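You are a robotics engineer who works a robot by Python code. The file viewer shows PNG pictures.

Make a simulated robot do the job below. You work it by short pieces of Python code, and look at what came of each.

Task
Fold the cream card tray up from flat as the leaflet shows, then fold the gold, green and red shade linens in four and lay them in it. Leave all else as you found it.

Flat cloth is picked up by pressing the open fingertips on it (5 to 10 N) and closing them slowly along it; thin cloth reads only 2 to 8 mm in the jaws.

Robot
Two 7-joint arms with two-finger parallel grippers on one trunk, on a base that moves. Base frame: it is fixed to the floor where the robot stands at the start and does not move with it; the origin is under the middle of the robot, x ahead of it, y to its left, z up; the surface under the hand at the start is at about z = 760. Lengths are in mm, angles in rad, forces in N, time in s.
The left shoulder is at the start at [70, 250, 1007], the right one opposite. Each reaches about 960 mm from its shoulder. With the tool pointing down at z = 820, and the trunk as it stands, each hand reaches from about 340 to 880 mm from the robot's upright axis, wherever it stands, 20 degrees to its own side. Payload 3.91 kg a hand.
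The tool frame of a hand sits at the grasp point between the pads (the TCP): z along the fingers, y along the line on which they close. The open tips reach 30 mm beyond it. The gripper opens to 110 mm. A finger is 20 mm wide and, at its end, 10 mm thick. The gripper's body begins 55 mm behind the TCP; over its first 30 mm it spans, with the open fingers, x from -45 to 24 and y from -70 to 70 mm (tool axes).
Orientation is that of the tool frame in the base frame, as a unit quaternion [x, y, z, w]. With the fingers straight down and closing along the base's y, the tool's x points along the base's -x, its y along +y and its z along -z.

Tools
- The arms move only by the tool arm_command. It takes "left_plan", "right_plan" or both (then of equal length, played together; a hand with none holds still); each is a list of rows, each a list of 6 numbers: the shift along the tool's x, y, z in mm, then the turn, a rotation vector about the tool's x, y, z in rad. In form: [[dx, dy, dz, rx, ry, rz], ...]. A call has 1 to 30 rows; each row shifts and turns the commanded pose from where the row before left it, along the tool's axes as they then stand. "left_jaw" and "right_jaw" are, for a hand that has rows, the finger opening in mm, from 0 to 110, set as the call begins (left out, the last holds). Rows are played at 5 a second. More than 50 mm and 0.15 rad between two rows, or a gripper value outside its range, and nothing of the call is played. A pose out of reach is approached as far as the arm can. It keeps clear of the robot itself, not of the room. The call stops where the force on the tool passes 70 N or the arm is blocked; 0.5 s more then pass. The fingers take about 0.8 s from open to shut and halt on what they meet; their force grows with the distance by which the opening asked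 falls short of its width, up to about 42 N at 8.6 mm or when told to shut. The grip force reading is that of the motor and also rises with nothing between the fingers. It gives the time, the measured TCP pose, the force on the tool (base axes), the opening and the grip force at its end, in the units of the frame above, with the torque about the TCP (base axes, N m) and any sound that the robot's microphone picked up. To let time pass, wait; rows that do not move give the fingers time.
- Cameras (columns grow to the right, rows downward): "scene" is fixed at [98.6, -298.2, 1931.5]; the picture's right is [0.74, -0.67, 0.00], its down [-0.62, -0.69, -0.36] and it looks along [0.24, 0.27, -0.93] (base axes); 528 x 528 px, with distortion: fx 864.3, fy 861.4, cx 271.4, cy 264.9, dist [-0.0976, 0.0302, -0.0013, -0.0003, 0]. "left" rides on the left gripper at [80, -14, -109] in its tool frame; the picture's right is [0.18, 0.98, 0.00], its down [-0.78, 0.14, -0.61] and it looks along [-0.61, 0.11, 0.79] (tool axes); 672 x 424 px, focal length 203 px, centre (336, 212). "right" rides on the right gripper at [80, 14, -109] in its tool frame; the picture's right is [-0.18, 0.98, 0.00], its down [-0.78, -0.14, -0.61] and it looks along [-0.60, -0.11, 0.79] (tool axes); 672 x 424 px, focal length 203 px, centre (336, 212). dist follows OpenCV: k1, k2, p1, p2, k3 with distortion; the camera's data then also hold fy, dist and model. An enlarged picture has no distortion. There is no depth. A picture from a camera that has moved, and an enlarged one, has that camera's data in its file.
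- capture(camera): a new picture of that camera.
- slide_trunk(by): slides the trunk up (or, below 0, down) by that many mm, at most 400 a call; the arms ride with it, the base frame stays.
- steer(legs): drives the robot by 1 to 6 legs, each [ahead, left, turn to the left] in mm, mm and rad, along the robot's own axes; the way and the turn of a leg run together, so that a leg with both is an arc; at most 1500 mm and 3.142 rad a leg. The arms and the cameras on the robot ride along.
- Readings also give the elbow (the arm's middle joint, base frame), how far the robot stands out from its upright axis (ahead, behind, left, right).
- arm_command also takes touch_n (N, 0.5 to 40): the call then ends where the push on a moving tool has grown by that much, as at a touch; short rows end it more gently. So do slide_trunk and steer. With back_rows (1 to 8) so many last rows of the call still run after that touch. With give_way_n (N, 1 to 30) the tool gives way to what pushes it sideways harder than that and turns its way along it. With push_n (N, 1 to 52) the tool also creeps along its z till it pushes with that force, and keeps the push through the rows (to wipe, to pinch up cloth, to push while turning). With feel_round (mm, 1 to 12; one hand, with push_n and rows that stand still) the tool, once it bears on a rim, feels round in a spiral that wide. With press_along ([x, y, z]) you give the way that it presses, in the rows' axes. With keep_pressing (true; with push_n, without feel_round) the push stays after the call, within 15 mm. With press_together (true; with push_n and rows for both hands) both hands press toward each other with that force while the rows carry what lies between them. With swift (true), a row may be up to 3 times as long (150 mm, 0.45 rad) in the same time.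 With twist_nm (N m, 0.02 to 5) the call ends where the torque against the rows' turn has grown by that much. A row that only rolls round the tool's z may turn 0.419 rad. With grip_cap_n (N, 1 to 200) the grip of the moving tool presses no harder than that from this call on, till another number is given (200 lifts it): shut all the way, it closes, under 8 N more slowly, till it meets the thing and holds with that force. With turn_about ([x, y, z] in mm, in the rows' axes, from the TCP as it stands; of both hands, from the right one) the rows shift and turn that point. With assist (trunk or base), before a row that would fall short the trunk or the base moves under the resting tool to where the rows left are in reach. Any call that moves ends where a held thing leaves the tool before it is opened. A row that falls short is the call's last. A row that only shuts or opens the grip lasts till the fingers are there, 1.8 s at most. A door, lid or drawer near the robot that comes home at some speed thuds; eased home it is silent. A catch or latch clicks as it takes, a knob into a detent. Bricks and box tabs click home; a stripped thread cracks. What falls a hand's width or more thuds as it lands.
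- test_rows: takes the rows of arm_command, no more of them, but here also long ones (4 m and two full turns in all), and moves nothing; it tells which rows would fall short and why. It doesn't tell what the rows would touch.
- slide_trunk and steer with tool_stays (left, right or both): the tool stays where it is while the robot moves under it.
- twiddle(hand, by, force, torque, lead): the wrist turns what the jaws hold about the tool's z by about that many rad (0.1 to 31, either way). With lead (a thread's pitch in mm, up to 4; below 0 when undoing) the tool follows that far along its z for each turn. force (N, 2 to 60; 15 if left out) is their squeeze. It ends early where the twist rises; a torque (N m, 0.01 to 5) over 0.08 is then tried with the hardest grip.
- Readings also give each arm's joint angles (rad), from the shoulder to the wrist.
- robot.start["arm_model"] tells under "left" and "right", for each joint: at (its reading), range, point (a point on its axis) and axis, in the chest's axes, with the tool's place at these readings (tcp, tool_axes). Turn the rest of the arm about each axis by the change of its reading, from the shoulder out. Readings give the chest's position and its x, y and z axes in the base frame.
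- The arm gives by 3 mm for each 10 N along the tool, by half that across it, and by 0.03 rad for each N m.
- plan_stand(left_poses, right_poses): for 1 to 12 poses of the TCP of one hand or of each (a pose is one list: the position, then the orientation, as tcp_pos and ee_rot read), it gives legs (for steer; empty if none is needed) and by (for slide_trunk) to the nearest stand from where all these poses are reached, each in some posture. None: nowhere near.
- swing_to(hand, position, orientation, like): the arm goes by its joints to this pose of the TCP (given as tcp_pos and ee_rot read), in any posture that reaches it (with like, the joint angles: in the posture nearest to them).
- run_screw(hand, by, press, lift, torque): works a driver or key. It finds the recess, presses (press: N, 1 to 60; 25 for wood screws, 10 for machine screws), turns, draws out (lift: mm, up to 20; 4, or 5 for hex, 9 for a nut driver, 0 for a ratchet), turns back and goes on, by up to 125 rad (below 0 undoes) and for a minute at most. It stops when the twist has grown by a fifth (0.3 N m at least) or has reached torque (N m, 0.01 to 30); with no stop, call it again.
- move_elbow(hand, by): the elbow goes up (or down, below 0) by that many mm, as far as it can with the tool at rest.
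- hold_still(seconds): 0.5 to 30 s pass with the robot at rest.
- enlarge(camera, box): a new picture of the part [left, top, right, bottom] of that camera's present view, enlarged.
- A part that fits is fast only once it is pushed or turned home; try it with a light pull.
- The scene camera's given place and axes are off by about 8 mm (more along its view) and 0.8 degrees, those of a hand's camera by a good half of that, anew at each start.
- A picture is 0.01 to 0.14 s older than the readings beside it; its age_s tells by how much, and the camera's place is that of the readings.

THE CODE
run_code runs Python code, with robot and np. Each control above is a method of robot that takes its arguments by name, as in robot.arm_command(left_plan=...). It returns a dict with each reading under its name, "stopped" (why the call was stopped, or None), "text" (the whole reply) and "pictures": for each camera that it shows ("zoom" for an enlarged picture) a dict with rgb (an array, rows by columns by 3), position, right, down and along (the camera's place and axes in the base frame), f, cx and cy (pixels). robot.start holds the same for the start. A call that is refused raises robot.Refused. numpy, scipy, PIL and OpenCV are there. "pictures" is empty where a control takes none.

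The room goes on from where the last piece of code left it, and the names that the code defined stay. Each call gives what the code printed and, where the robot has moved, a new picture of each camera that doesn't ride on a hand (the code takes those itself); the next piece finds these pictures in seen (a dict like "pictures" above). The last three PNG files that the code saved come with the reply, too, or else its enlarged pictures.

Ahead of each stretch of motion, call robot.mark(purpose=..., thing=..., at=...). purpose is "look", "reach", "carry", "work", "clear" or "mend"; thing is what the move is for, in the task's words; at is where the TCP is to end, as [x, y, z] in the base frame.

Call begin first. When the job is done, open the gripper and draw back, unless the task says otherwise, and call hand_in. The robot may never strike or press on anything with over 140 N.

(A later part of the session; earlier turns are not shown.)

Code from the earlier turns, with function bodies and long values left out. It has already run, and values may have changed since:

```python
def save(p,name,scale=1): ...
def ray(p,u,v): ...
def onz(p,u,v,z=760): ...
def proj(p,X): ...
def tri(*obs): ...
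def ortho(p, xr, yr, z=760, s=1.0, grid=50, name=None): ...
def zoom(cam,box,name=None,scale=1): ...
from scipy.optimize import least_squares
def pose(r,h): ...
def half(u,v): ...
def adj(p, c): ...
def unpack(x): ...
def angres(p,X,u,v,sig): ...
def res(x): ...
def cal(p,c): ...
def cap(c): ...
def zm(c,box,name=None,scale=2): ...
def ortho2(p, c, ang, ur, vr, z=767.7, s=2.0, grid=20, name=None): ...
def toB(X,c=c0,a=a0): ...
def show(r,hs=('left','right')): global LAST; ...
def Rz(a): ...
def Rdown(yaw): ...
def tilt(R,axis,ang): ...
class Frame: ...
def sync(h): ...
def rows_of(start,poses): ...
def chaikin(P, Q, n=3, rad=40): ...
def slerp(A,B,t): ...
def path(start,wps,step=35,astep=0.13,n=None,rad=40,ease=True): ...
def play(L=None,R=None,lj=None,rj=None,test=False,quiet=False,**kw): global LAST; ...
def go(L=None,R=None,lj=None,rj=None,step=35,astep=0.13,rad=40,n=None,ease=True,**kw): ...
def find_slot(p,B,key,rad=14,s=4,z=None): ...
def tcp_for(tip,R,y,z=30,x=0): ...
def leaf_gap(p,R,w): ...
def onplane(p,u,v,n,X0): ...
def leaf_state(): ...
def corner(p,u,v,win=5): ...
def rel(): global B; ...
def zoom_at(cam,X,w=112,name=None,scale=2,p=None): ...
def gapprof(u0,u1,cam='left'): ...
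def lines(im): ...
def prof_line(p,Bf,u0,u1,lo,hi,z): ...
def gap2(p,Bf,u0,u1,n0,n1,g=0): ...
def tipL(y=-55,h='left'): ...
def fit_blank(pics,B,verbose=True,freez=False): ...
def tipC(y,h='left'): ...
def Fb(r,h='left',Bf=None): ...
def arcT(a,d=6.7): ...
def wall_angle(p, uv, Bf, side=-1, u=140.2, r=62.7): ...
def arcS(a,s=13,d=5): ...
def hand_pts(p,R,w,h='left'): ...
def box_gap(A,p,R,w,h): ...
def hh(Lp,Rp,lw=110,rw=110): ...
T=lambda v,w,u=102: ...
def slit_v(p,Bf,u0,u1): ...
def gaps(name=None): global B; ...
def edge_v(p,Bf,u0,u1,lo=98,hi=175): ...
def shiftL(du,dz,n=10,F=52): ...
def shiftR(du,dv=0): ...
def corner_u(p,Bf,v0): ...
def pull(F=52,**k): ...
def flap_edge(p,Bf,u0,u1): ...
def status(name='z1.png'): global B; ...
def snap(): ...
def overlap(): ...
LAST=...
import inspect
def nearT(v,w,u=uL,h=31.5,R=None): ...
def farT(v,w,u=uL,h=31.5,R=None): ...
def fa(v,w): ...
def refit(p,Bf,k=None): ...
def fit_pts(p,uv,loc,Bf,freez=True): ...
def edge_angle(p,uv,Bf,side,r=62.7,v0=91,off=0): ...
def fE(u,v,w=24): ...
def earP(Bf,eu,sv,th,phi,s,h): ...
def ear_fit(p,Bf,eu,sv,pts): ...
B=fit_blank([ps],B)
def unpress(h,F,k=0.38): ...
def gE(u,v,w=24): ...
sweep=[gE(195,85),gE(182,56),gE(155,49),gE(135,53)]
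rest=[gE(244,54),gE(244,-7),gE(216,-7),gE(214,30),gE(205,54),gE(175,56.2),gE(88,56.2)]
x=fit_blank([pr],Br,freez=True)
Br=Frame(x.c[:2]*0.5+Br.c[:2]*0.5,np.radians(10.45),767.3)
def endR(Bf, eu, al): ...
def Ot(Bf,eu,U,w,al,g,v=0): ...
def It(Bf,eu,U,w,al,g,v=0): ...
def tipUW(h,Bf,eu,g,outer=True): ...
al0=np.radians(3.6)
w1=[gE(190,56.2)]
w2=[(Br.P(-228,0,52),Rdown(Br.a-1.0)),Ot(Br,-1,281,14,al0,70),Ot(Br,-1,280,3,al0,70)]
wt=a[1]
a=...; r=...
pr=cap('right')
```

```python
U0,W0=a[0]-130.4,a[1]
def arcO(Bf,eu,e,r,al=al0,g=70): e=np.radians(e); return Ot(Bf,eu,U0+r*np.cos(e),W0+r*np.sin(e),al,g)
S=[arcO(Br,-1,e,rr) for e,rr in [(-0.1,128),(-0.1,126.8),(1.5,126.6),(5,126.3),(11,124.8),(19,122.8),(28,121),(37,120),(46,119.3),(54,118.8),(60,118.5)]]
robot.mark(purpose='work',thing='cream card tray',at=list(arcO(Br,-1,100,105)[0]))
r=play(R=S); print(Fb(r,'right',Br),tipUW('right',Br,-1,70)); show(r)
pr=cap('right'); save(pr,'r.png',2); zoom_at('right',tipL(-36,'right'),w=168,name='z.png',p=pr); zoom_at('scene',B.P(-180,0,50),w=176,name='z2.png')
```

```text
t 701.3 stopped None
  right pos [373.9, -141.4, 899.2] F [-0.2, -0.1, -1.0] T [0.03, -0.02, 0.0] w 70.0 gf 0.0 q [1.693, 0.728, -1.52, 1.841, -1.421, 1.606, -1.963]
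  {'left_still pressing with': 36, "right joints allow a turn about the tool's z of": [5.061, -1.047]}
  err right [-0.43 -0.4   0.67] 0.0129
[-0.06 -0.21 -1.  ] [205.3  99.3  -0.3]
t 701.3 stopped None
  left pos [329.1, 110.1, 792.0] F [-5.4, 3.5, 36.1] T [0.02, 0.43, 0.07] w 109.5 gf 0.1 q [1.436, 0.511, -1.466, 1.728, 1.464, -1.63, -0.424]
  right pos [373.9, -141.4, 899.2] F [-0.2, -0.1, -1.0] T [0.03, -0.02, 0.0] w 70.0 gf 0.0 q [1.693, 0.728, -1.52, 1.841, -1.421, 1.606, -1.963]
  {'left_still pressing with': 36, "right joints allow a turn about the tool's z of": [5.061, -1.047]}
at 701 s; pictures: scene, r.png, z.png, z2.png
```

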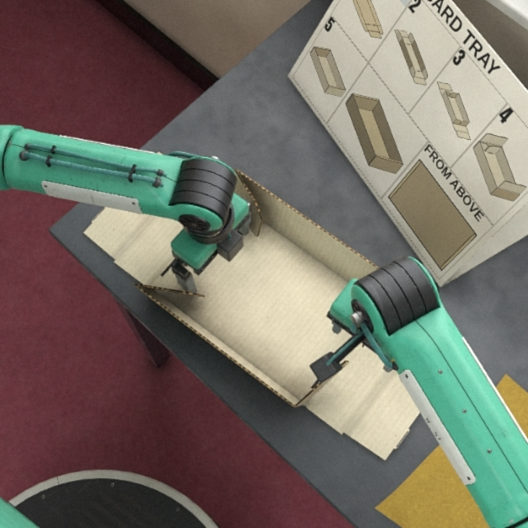

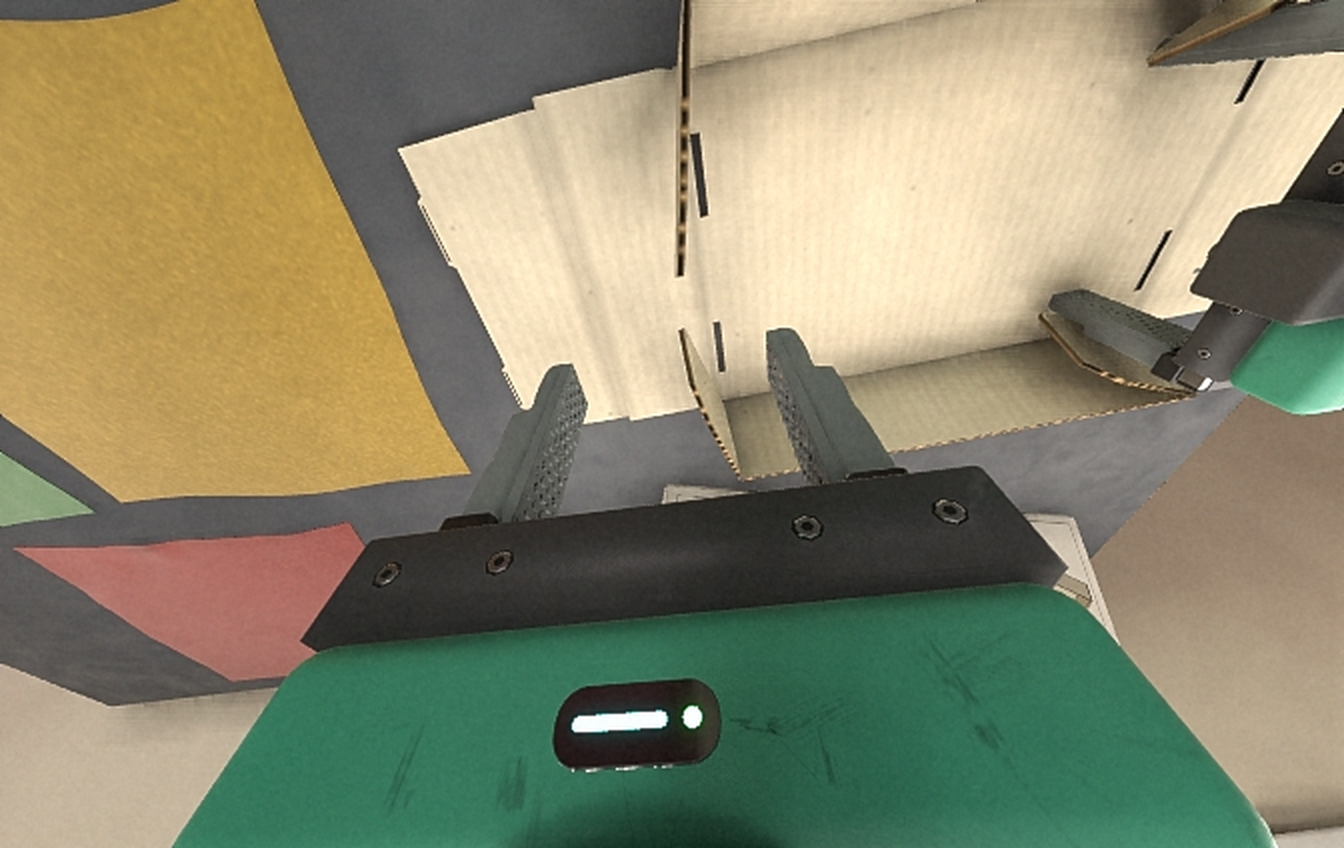

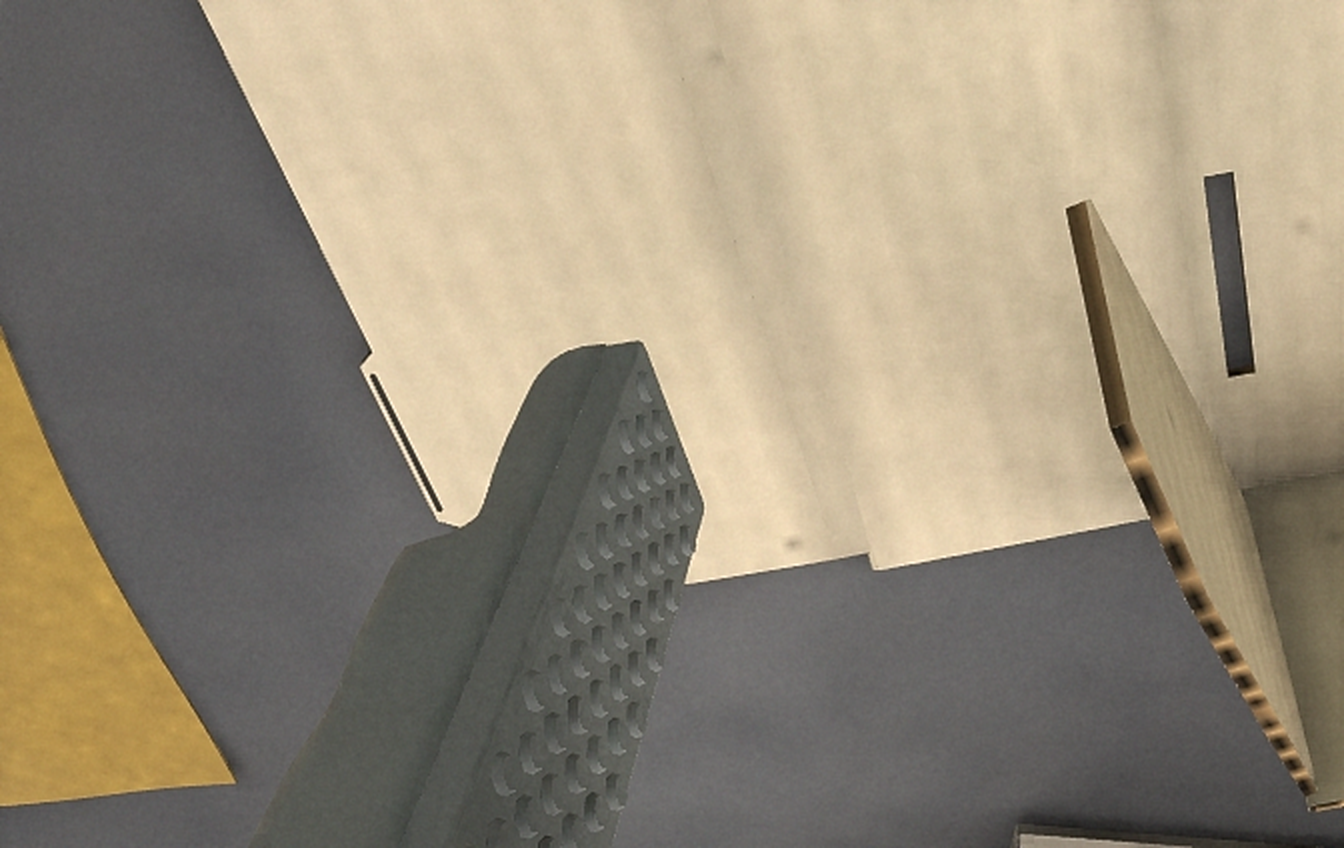

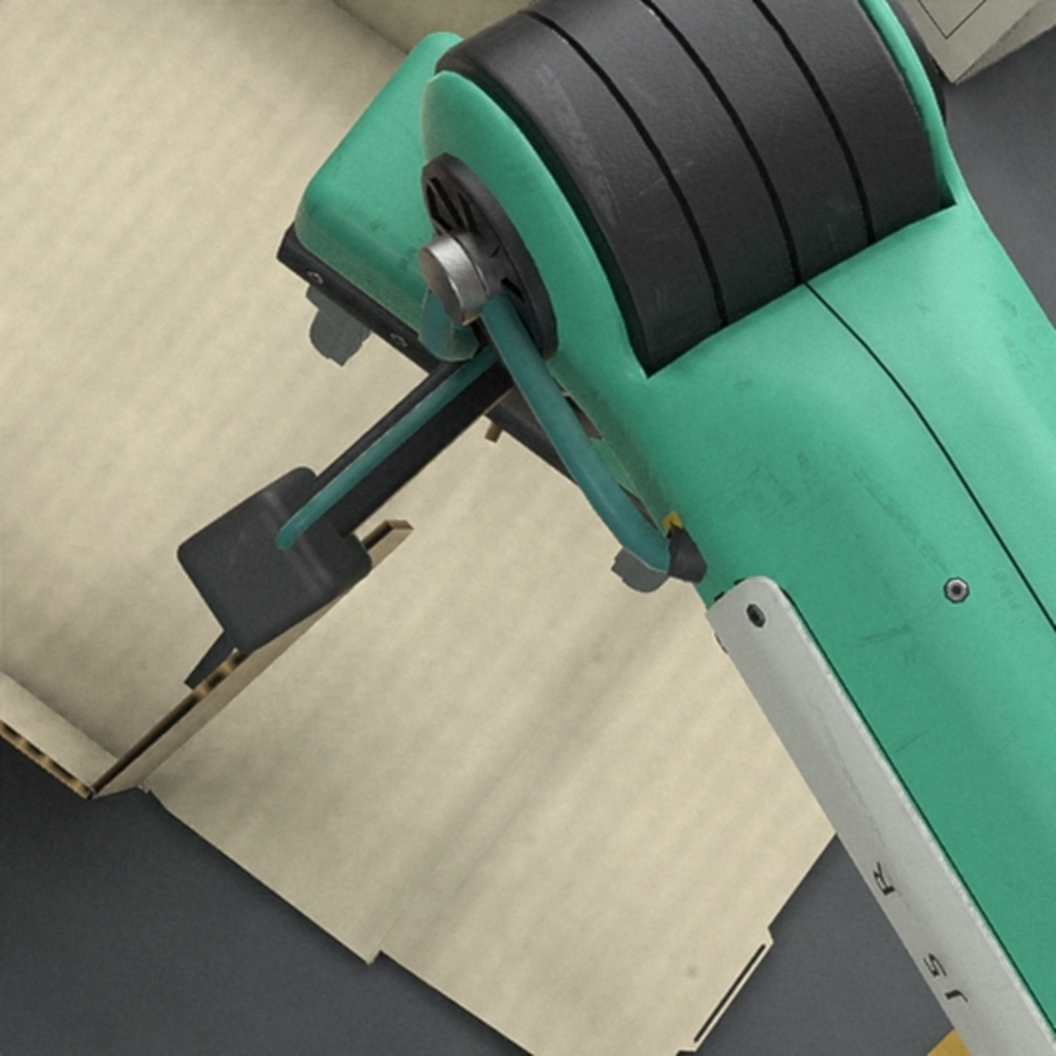

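```python
ps=cap('scene'); B=fit_blank([ps],B) or B
def corner_zoom(cam,X,w,name,p):
    return zoom_at(cam,X,w=w,name=name,p=p)
zs=corner_zoom('scene',B.P(-250,-80,5),88,'z1.png',ps)
zr=corner_zoom('right',Br.P(-245,-80,5),112,'z2.png',pr)
x=fit_blank([pr],Br,freez=True)
```

```text
too few slots []
blank [343.05  24.78] 10.7 z 767.9 n 3 res 0.68
at 701 s; pictures: z1.png, z2.png
```

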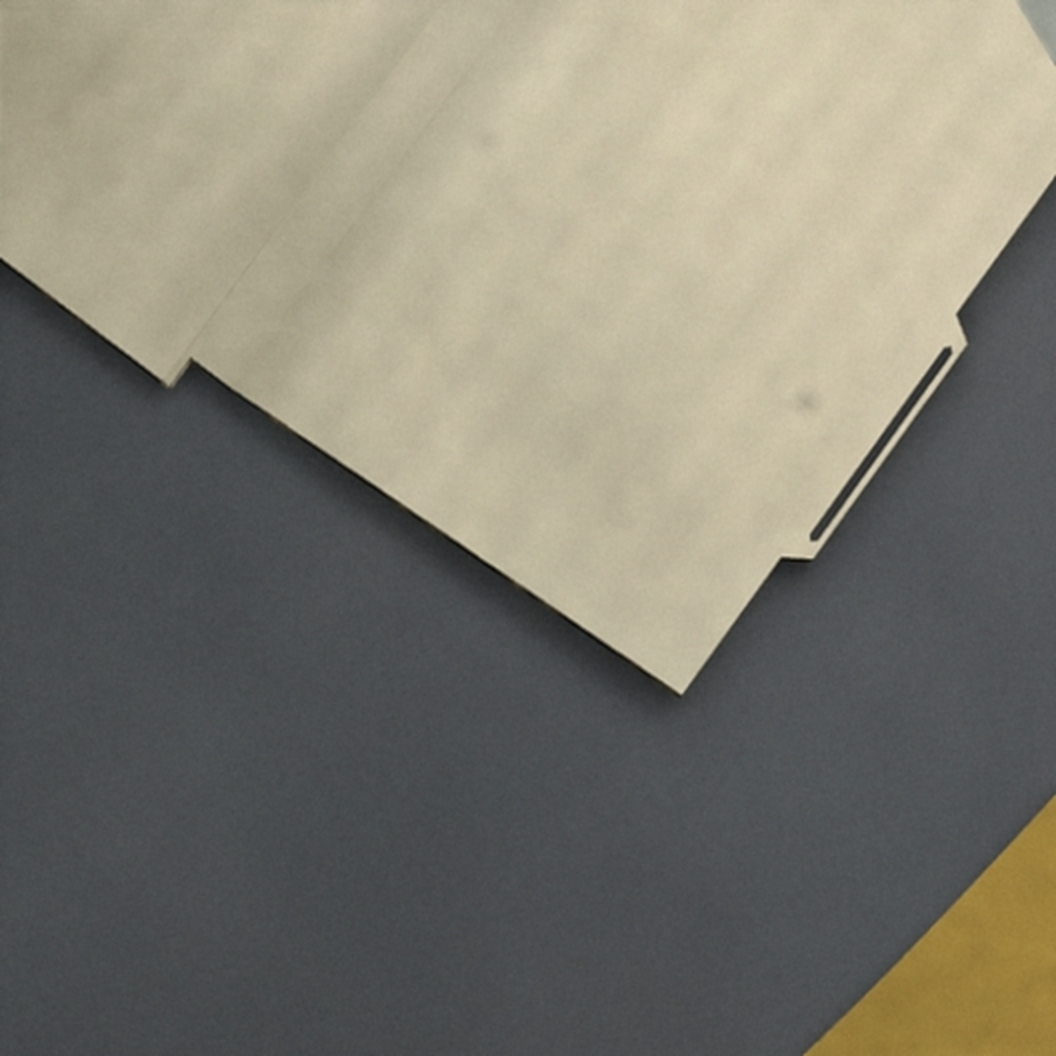

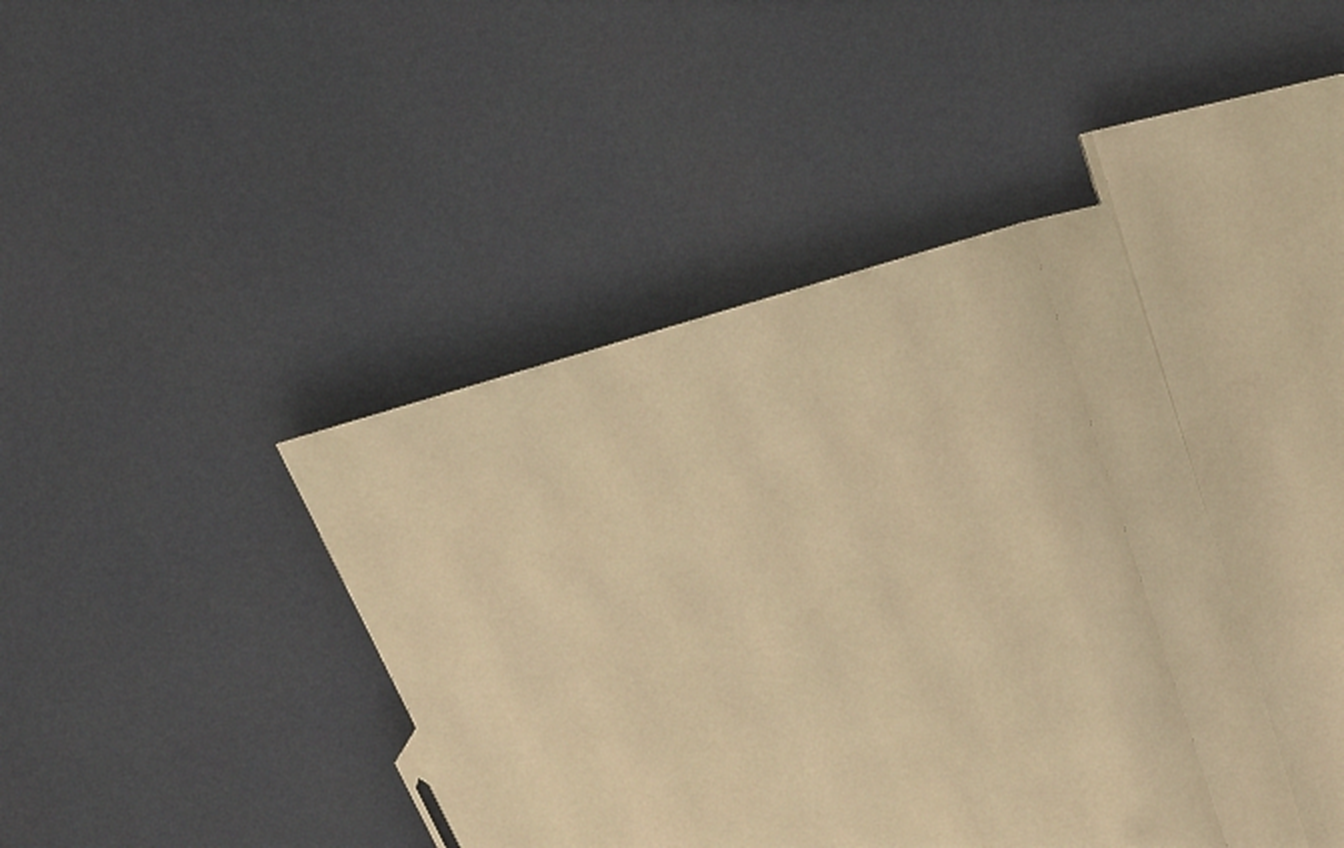

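```python
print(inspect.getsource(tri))
for n,a_,b_ in [('notch',(168,385),(1080,135)),('notch in',(191,358),(1100,205)),('tip',(681,693),(277,443)),('tab',(813,558),(395,763))]:
    X=tri([(zs,half(*a_)),(zr,half(*b_))]); print(n,X if not isinstance(X,tuple) else (Br.inv(X[0]),X[1:]))
# width of the flap seen from the right camera gives its height
for n,q1,q2,wd in [('tip',(398,150),None,0)]: pass
for n,q in [('notch',(1080,135)),('tip',(277,443))]:
    print(n,[x.inv(onz(zr,half(*q),x.c[2]+h))[:2] for h in (0,5,10)])
```

```text
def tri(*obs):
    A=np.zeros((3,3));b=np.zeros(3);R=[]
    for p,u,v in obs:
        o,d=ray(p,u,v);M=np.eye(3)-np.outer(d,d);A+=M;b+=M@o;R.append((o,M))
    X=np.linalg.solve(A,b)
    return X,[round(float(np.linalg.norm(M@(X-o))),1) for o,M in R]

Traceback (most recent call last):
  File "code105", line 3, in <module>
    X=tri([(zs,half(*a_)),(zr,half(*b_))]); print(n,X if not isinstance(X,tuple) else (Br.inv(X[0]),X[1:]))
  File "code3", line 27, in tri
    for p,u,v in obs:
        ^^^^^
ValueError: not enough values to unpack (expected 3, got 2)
at 701 s; pictures: none, as the robot has not moved
```

```python
for n,a_,b_ in [('notch',(168,385),(1080,135)),('notch in',(191,358),(1100,205)),('tip',(681,693),(277,443)),('tab',(813,558),(395,763))]:
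    X=tri((zs,*half(*a_)),(zr,*half(*b_))); print(n,Br.inv(X[0]),X[1])
prev=fit_pts(pr,[half(398,150),half(533,97),half(631,421),half(697,134),half(704,216),half(717,323),half(722,371)],[(-273.4,-85.6,0),(-207.8,-92.7,0),(-207.8,92.7,0),(-136.3,-66.8,0),(-136.3,-30.3,0),(-136.3,30.3,0),(-136.3,66.8,0)],Br)
for n,q in [('notch',(1080,135)),('tip',(277,443))]:
    print(n,[x.inv(onz(zr,*half(*q),x.c[2]+h))[:2] for h in (0,5,10)])
print([x.inv(onz(pr,*half(631,421),x.c[2]+h))[:2] for h in (0,5,10)])
```

```text
notch [-210.84  -92.3    -6.11] [0.7, 0.7]
notch in [-211.06  -88.02   -6.95] [0.7, 0.7]
tip [-278.16  -84.91   -2.32] [0.4, 0.4]
tab [-281.32  -62.92   -2.64] [0.1, 0.1]
fit [343.24  25.62] 10.57 768.7 1.3
notch [array([-206.08,  -92.66]), array([-205.17,  -92.38]), array([-204.25,  -92.1 ])]
tip [array([-273.65,  -85.68]), array([-271.31,  -85.55]), array([-268.97,  -85.41])]
[array([-206.2 ,   93.24]), array([-205.28,   89.6 ]), array([-204.36,   85.96])]
at 701 s; pictures: none, as the robot has not moved
```

```python
al1=np.radians(2.3); g1=100
robot.mark(purpose='mend',thing='cream card tray',at=list(Ot(Br,-1,276,-3.6,al1,g1)[0]))
r=go(R=[Ot(Br,-1,270,60,al1,g1),Ot(Br,-1,281,14,al1,g1),Ot(Br,-1,279.5,0,al1,g1)],rj=g1,step=28,rad=15,quiet=True); sync('right'); print(tipUW('right',Br,-1,g1),tipUW('right',Br,-1,g1,False))
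r=go(R=[Ot(Br,-1,279,-7,al1,g1)],step=5,rad=0,ease=False,touch_n=2.5,quiet=True); a=tipUW('right',Br,-1,g1); print(r['stopped'] is not None,a,tipUW('right',Br,-1,g1,False),Fb(r,'right',Br))
W0=a[1]
S=[Ot(Br,-1,U,W0-0.4,al1,g1) for U in (275,272,270,270)]
r=play(R=S,quiet=True); print(tipUW('right',Br,-1,g1),Fb(r,'right',Br),Fb(r,'left',Br),r['right_grip_width'])
pr=cap('right'); save(pr,'r.png',2); zoom_at('right',Br.P(-276,0,0),w=112,name='z.png',p=pr)
```

```text
[278.4   0.2   0.6] [176.5   5.1   0. ]
True [279.2  -3.3   0.8] [177.3   1.4   0.1] [-0.3  -0.05 -0.5 ]
[275.5  -3.7  -0.7] [-12.24  -0.33  -0.4 ] [ 7.07 -4.7  36.2 ] 101.4
at 705 s; pictures: scene, r.png, z.png
```

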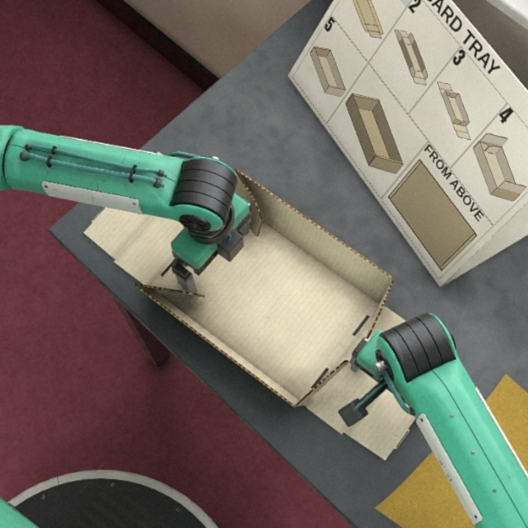

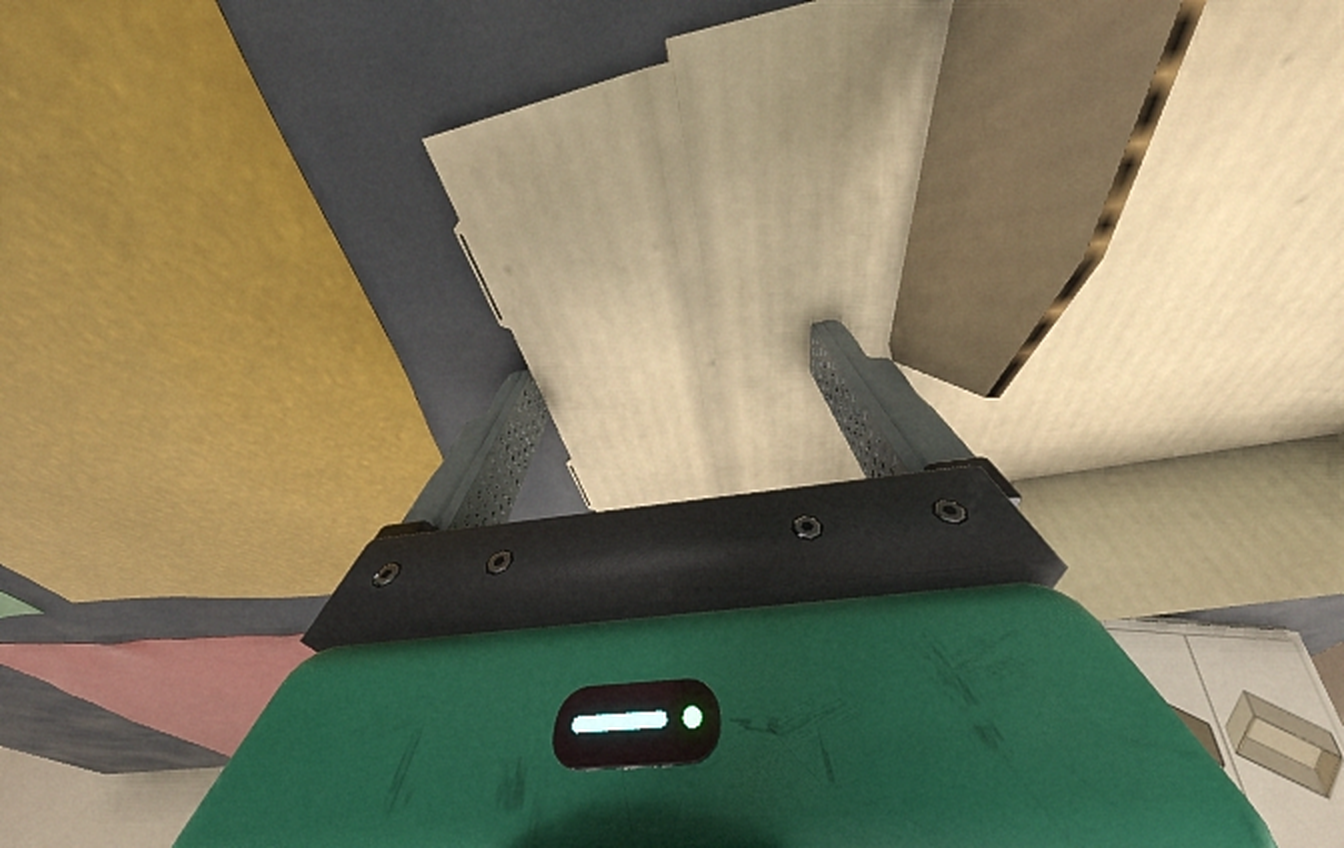

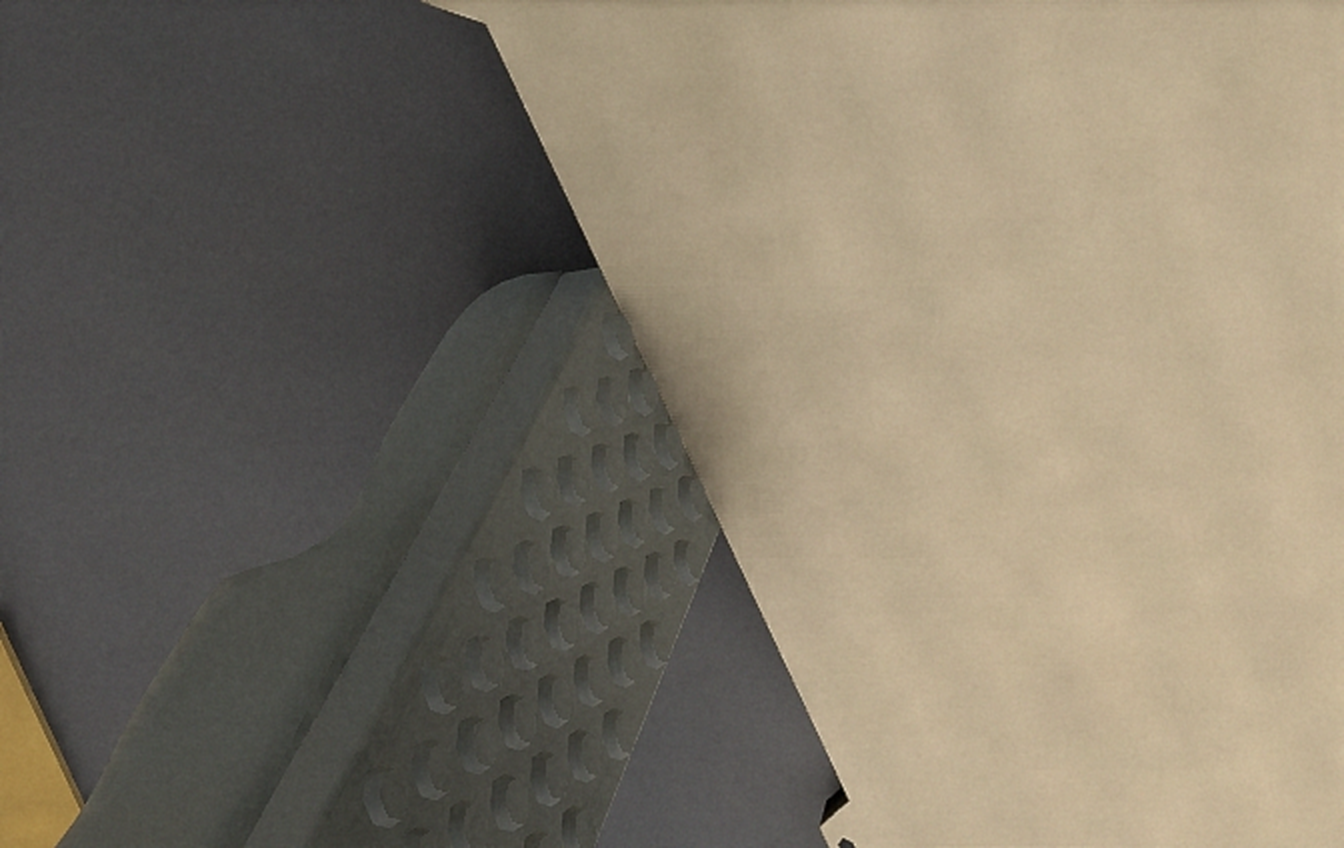

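```python
W0=W0-0.3
S=[arcO(Br,-1,e,rr,al1,g1) for e,rr in [(1.5,123.8),(4,123.5),(7,123)]]
r=play(R=S,quiet=True); print(tipUW('right',Br,-1,g1),Fb(r,'right',Br),r['right_grip_width'])
pr=cap('right'); save(pr,'r.png',2); zoom_at('right',tipL(-51,'right'),w=112,name='z.png',p=pr)
def flap_fit(p,Bf,eu,notch,tip,sv=-1):
    def pts(x):
        b,c=x; n=np.array([143+64*np.cos(b),64*np.sin(b)]); s=n+7*np.array([np.cos(b+c/2),np.sin(b+c/2)]); t=s+59.4*np.array([np.cos(b+c),np.sin(b+c)])
        return Bf.P(eu*n[0],sv*92.7,n[1]),Bf.P(eu*t[0],sv*85.6,t[1])
    f=lambda x: np.concatenate([proj(p,X)-np.array(q) for X,q in zip(pts(x),(notch,tip))])
    s=min((least_squares(f,x0) for x0 in ([0.1,0.1],[0.7,0.4],[1.5,0.6],[1.5,2])),key=lambda s:s.cost); return np.degrees(s.x).round(1),np.abs(s.fun).max().round(1)
```

```text
[273.4  12.3  -0.8] [-13.34  -2.66   1.2 ] 101.6
at 706 s; pictures: scene, r.png, z.png
```

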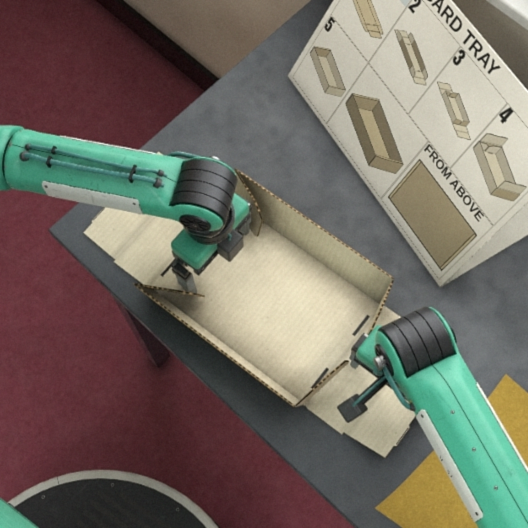

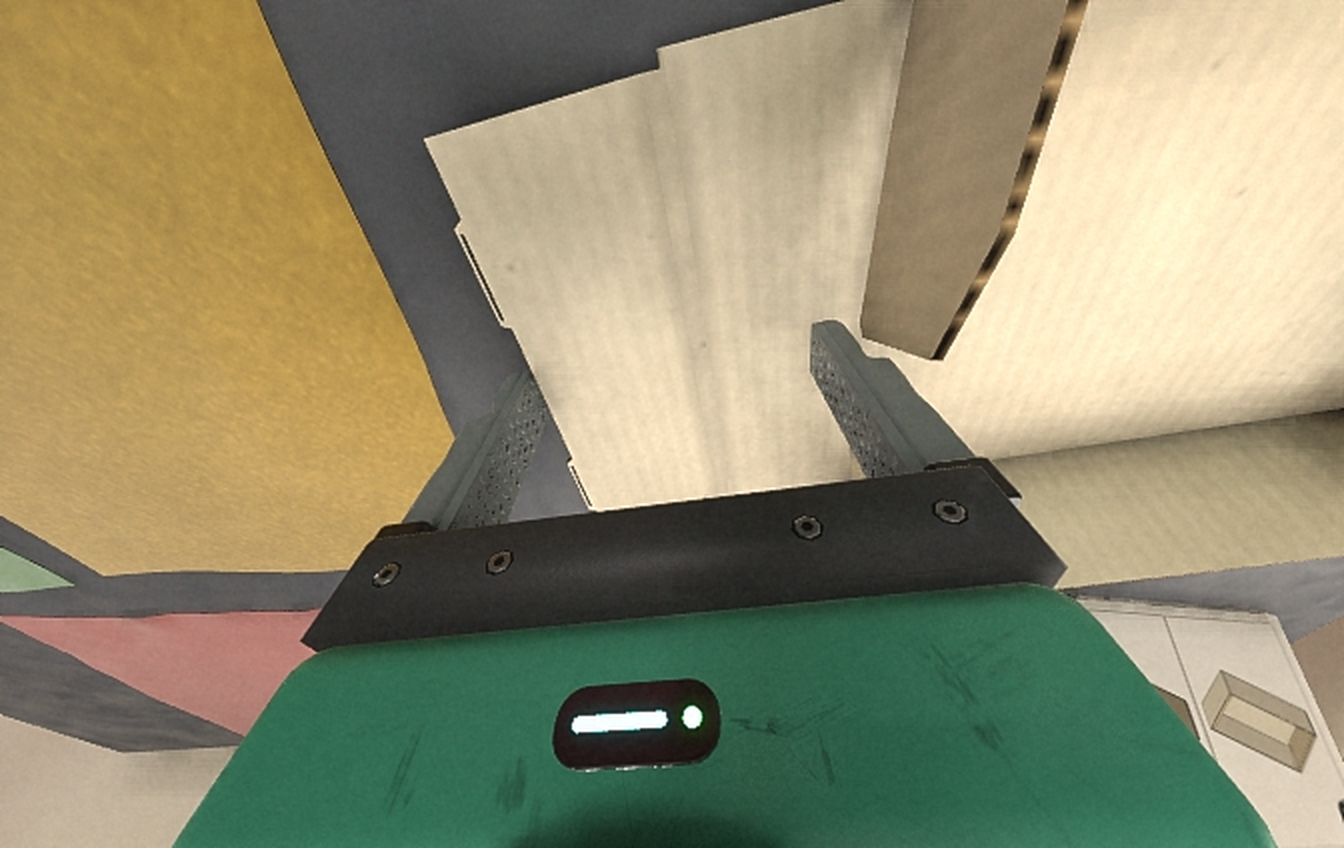

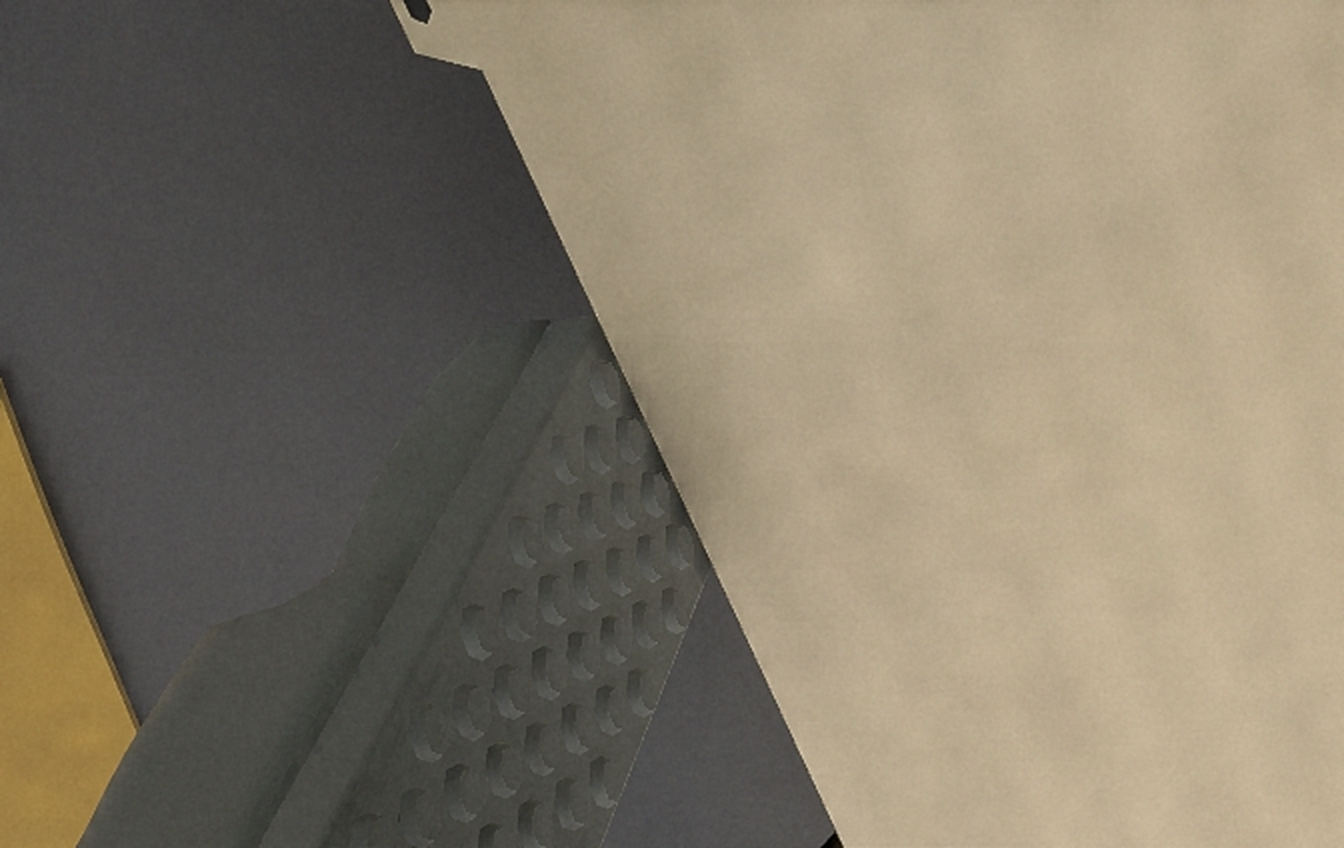

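```python
Bq=Frame([343.2+0.0,25.6+1.0],np.radians(10.55),768.2)
print(flap_fit(pr,Bq,-1,half(658,48),half(425,139)))
S=[arcO(Br,-1,e,rr,al1,g1) for e,rr in [(11,122.5),(16,121.8),(22,120.8)]]
r=play(R=S,quiet=True); print(tipUW('right',Br,-1,g1),Fb(r,'right',Br),r['right_grip_width'])
pr=cap('right'); save(pr,'r.png',2); zoom_at('right',tipL(-51,'right'),w=112,name='z.png',p=pr)
```

```text
(array([-1.1, 17. ]), np.float64(3.2))
[261.1  42.8  -0.6] [-8.05 -2.1   2.  ] 100.9
at 707 s; pictures: scene, r.png, z.png
```

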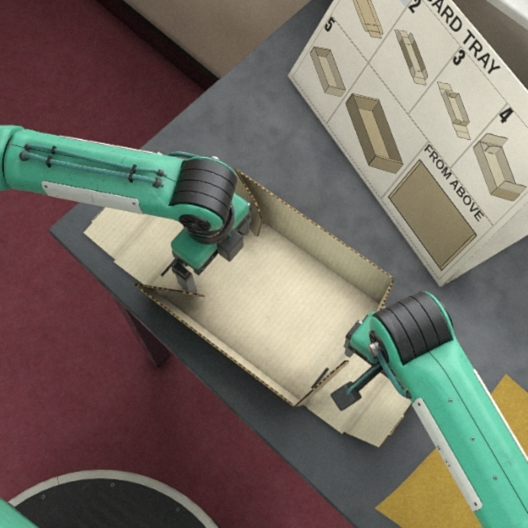

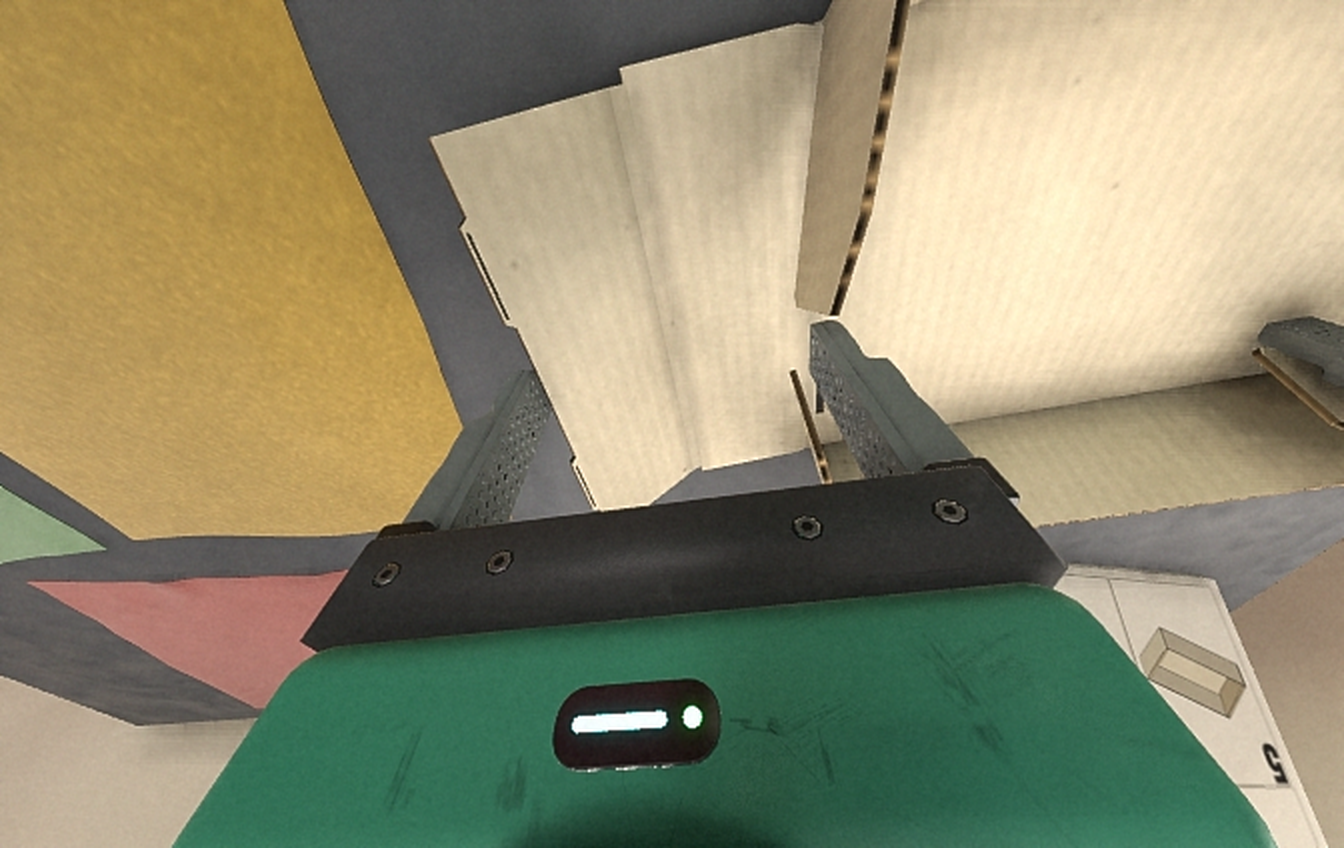

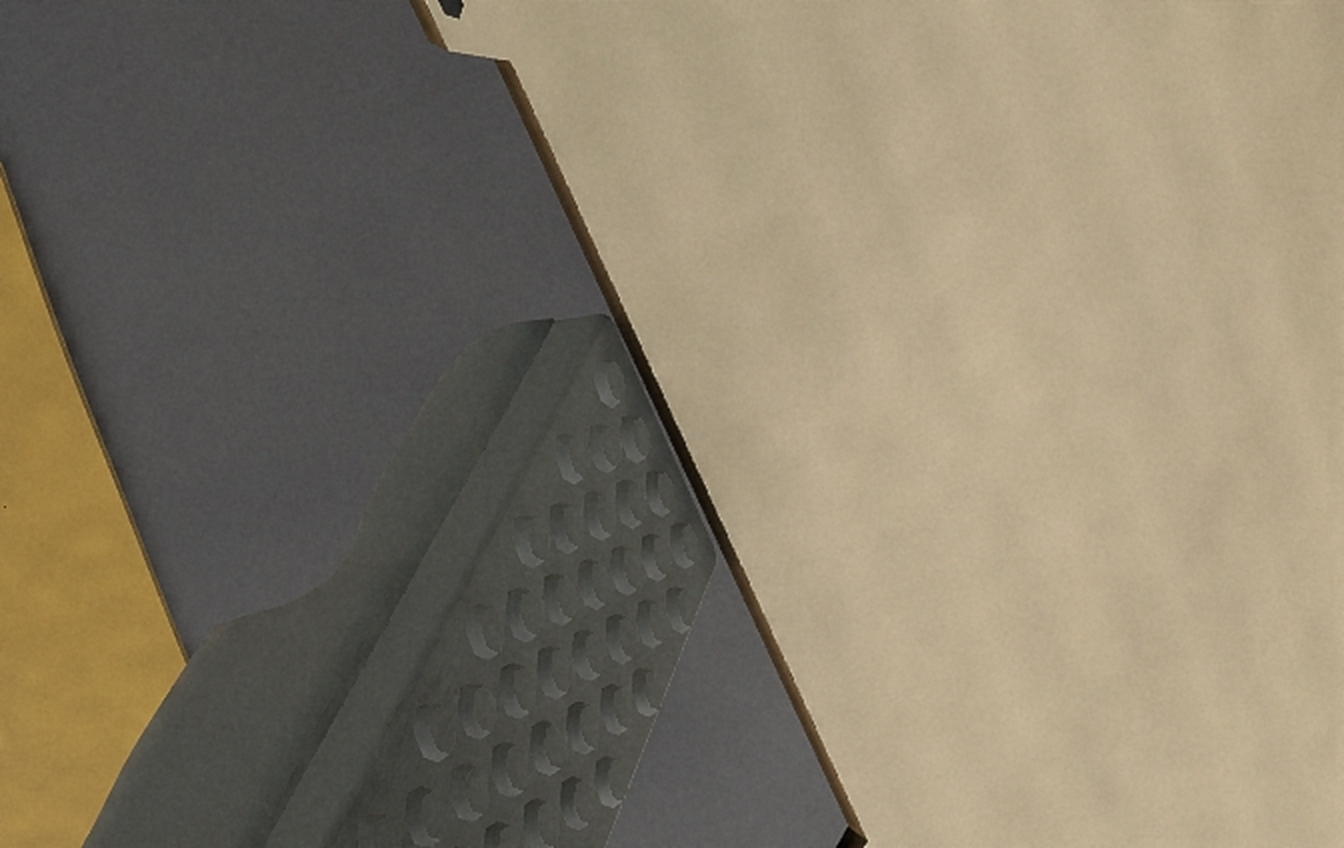

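```python
print(flap_fit(pr,Bq,-1,half(621,68),half(434,138)))
S=[arcO(Br,-1,e,rr,al1,g1) for e,rr in [(26,120.2),(32,119.4),(39,118.5),(46,117.5),(52,116.5)]]
r=play(R=S,quiet=True); print(tipUW('right',Br,-1,g1),Fb(r,'right',Br),r['right_grip_width'])
pr=cap('right'); save(pr,'r.png',2); zoom_at('right',tipL(-51,'right'),w=112,name='z.png',p=pr)
```

```text
(array([-2.2, 18.9]), np.float64(1.4))
[218.2  88.5  -0.6] [-2.83 -0.62  0.  ] 100.2
at 708 s; pictures: scene, r.png, z.png
```

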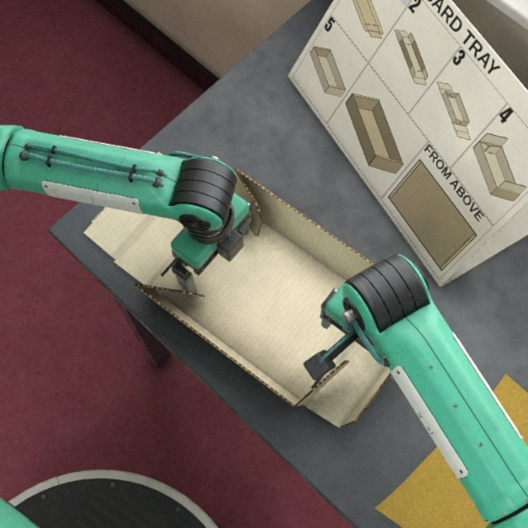

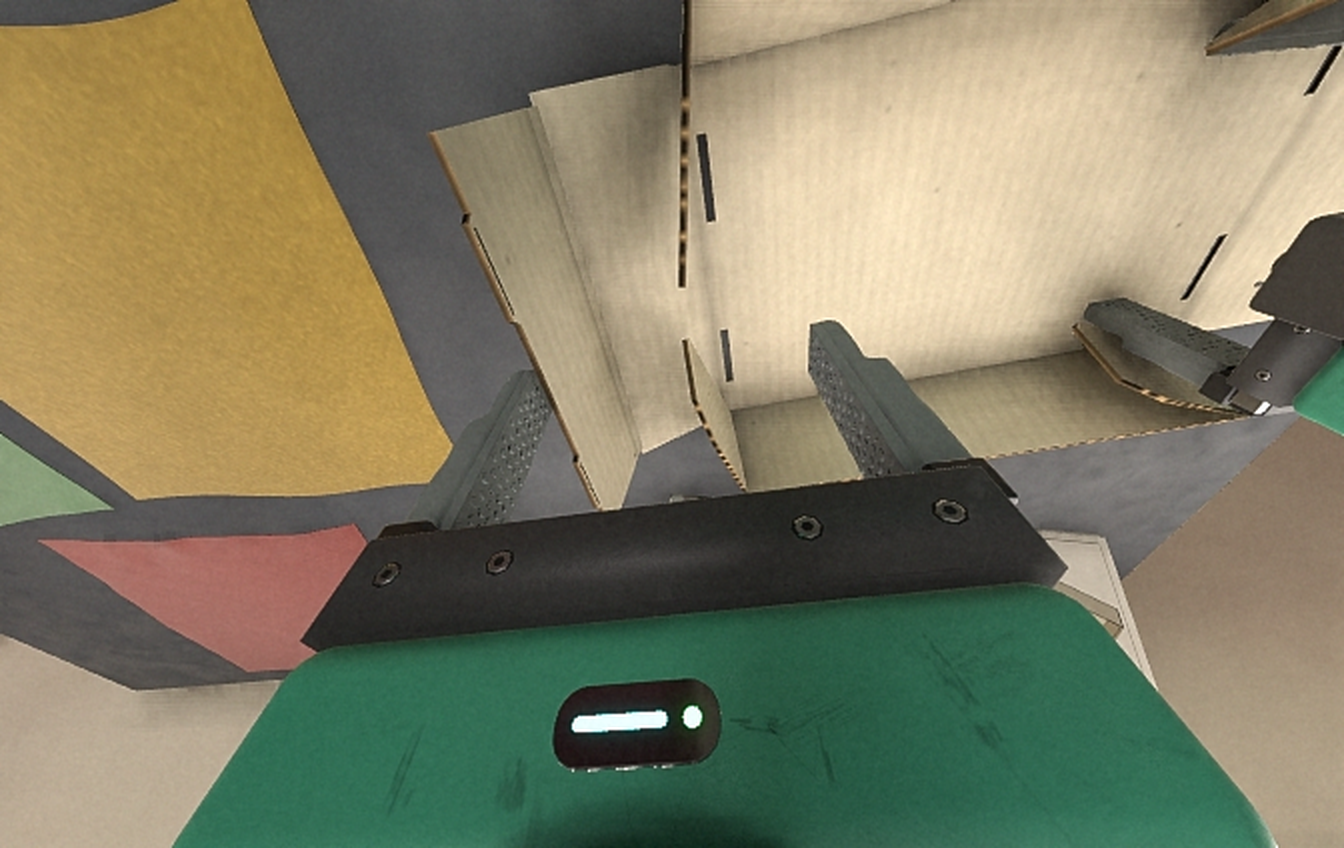

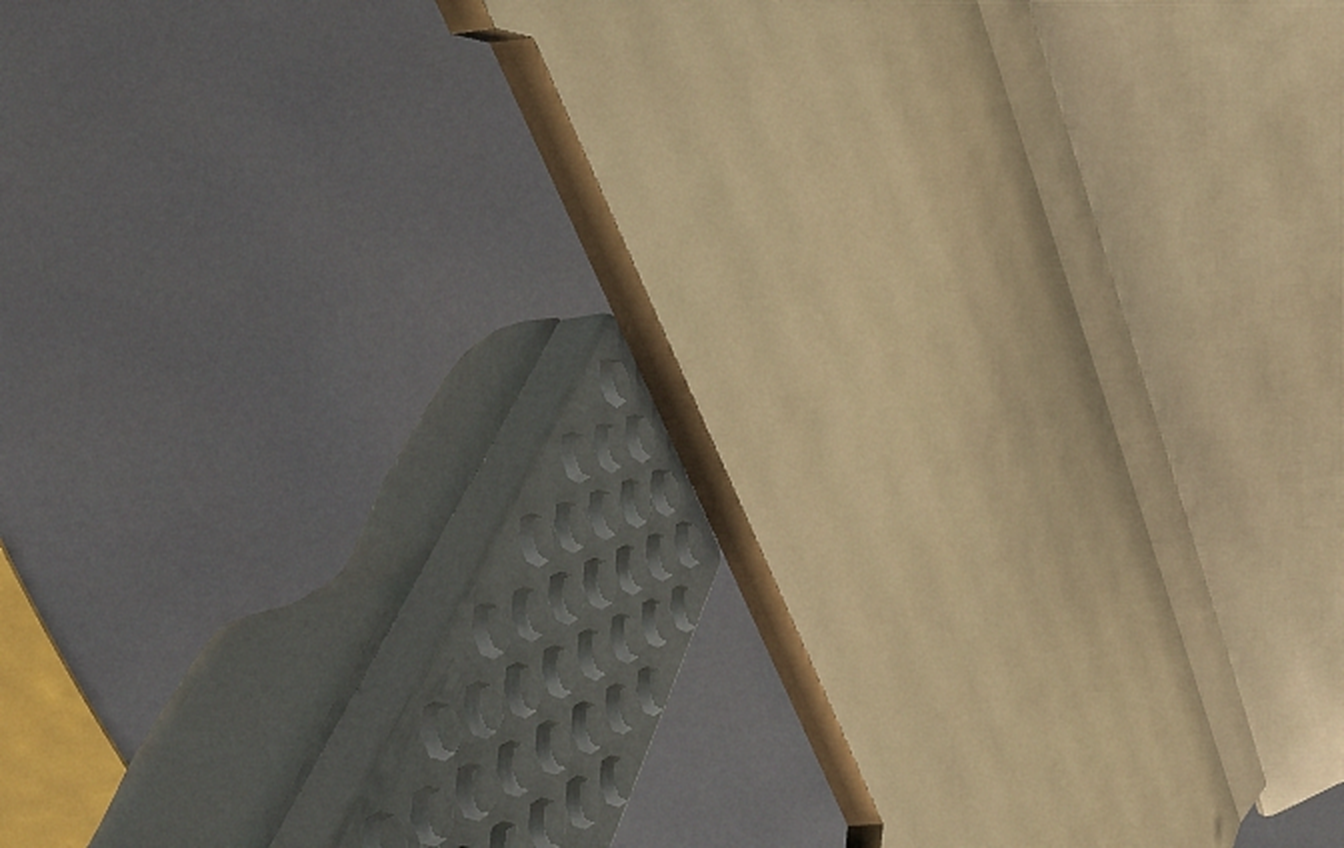

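```python
print(flap_fit(pr,Bq,-1,half(530,93),half(436,133)))
S1=[arcO(Br,-1,e,rr,al1,g1) for e,rr in [(57,115.8),(63,115),(69,114.3),(75,113.6)]]
S2=[arcO(Br,-1,e,rr,al1,40) for e,rr in [(90,110.5),(90,112.5),(96,112),(103,111.5),(110,111),(116,110.6),(120,110.3)]]
Lp=pose(LAST,'left'); print([hh(Lp,s,110,100) for s in S1],[hh(Lp,s,110,40) for s in S2])
r=play(R=S1,quiet=True); print(tipUW('right',Br,-1,g1),Fb(r,'right',Br))
if Fb(r,'right',Br)[0]<-1.2:
    r=play(R=S2,rj=40,quiet=True); print(tipUW('right',Br,-1,40),Fb(r,'right',Br),r['stopped'])
pr=cap('right'); save(pr,'r.png',2); zoom_at('scene',B.P(-130,0,50),w=176,name='z2.png'); pl=cap('left'); save(pl,'l.png',2)
```

```text
(array([17.6, 63.8]), np.float64(1.2))
[119, 108, 97, 85] [91, 91, 79, 66, 53, 43, 36]
[174.3 106.9  -0.5] [-1.78 -0.84  1.  ]
[89.  92.6  0.1] [-0.44  0.73  2.6 ] None
at 712 s; pictures: scene, r.png, z2.png, l.png
```

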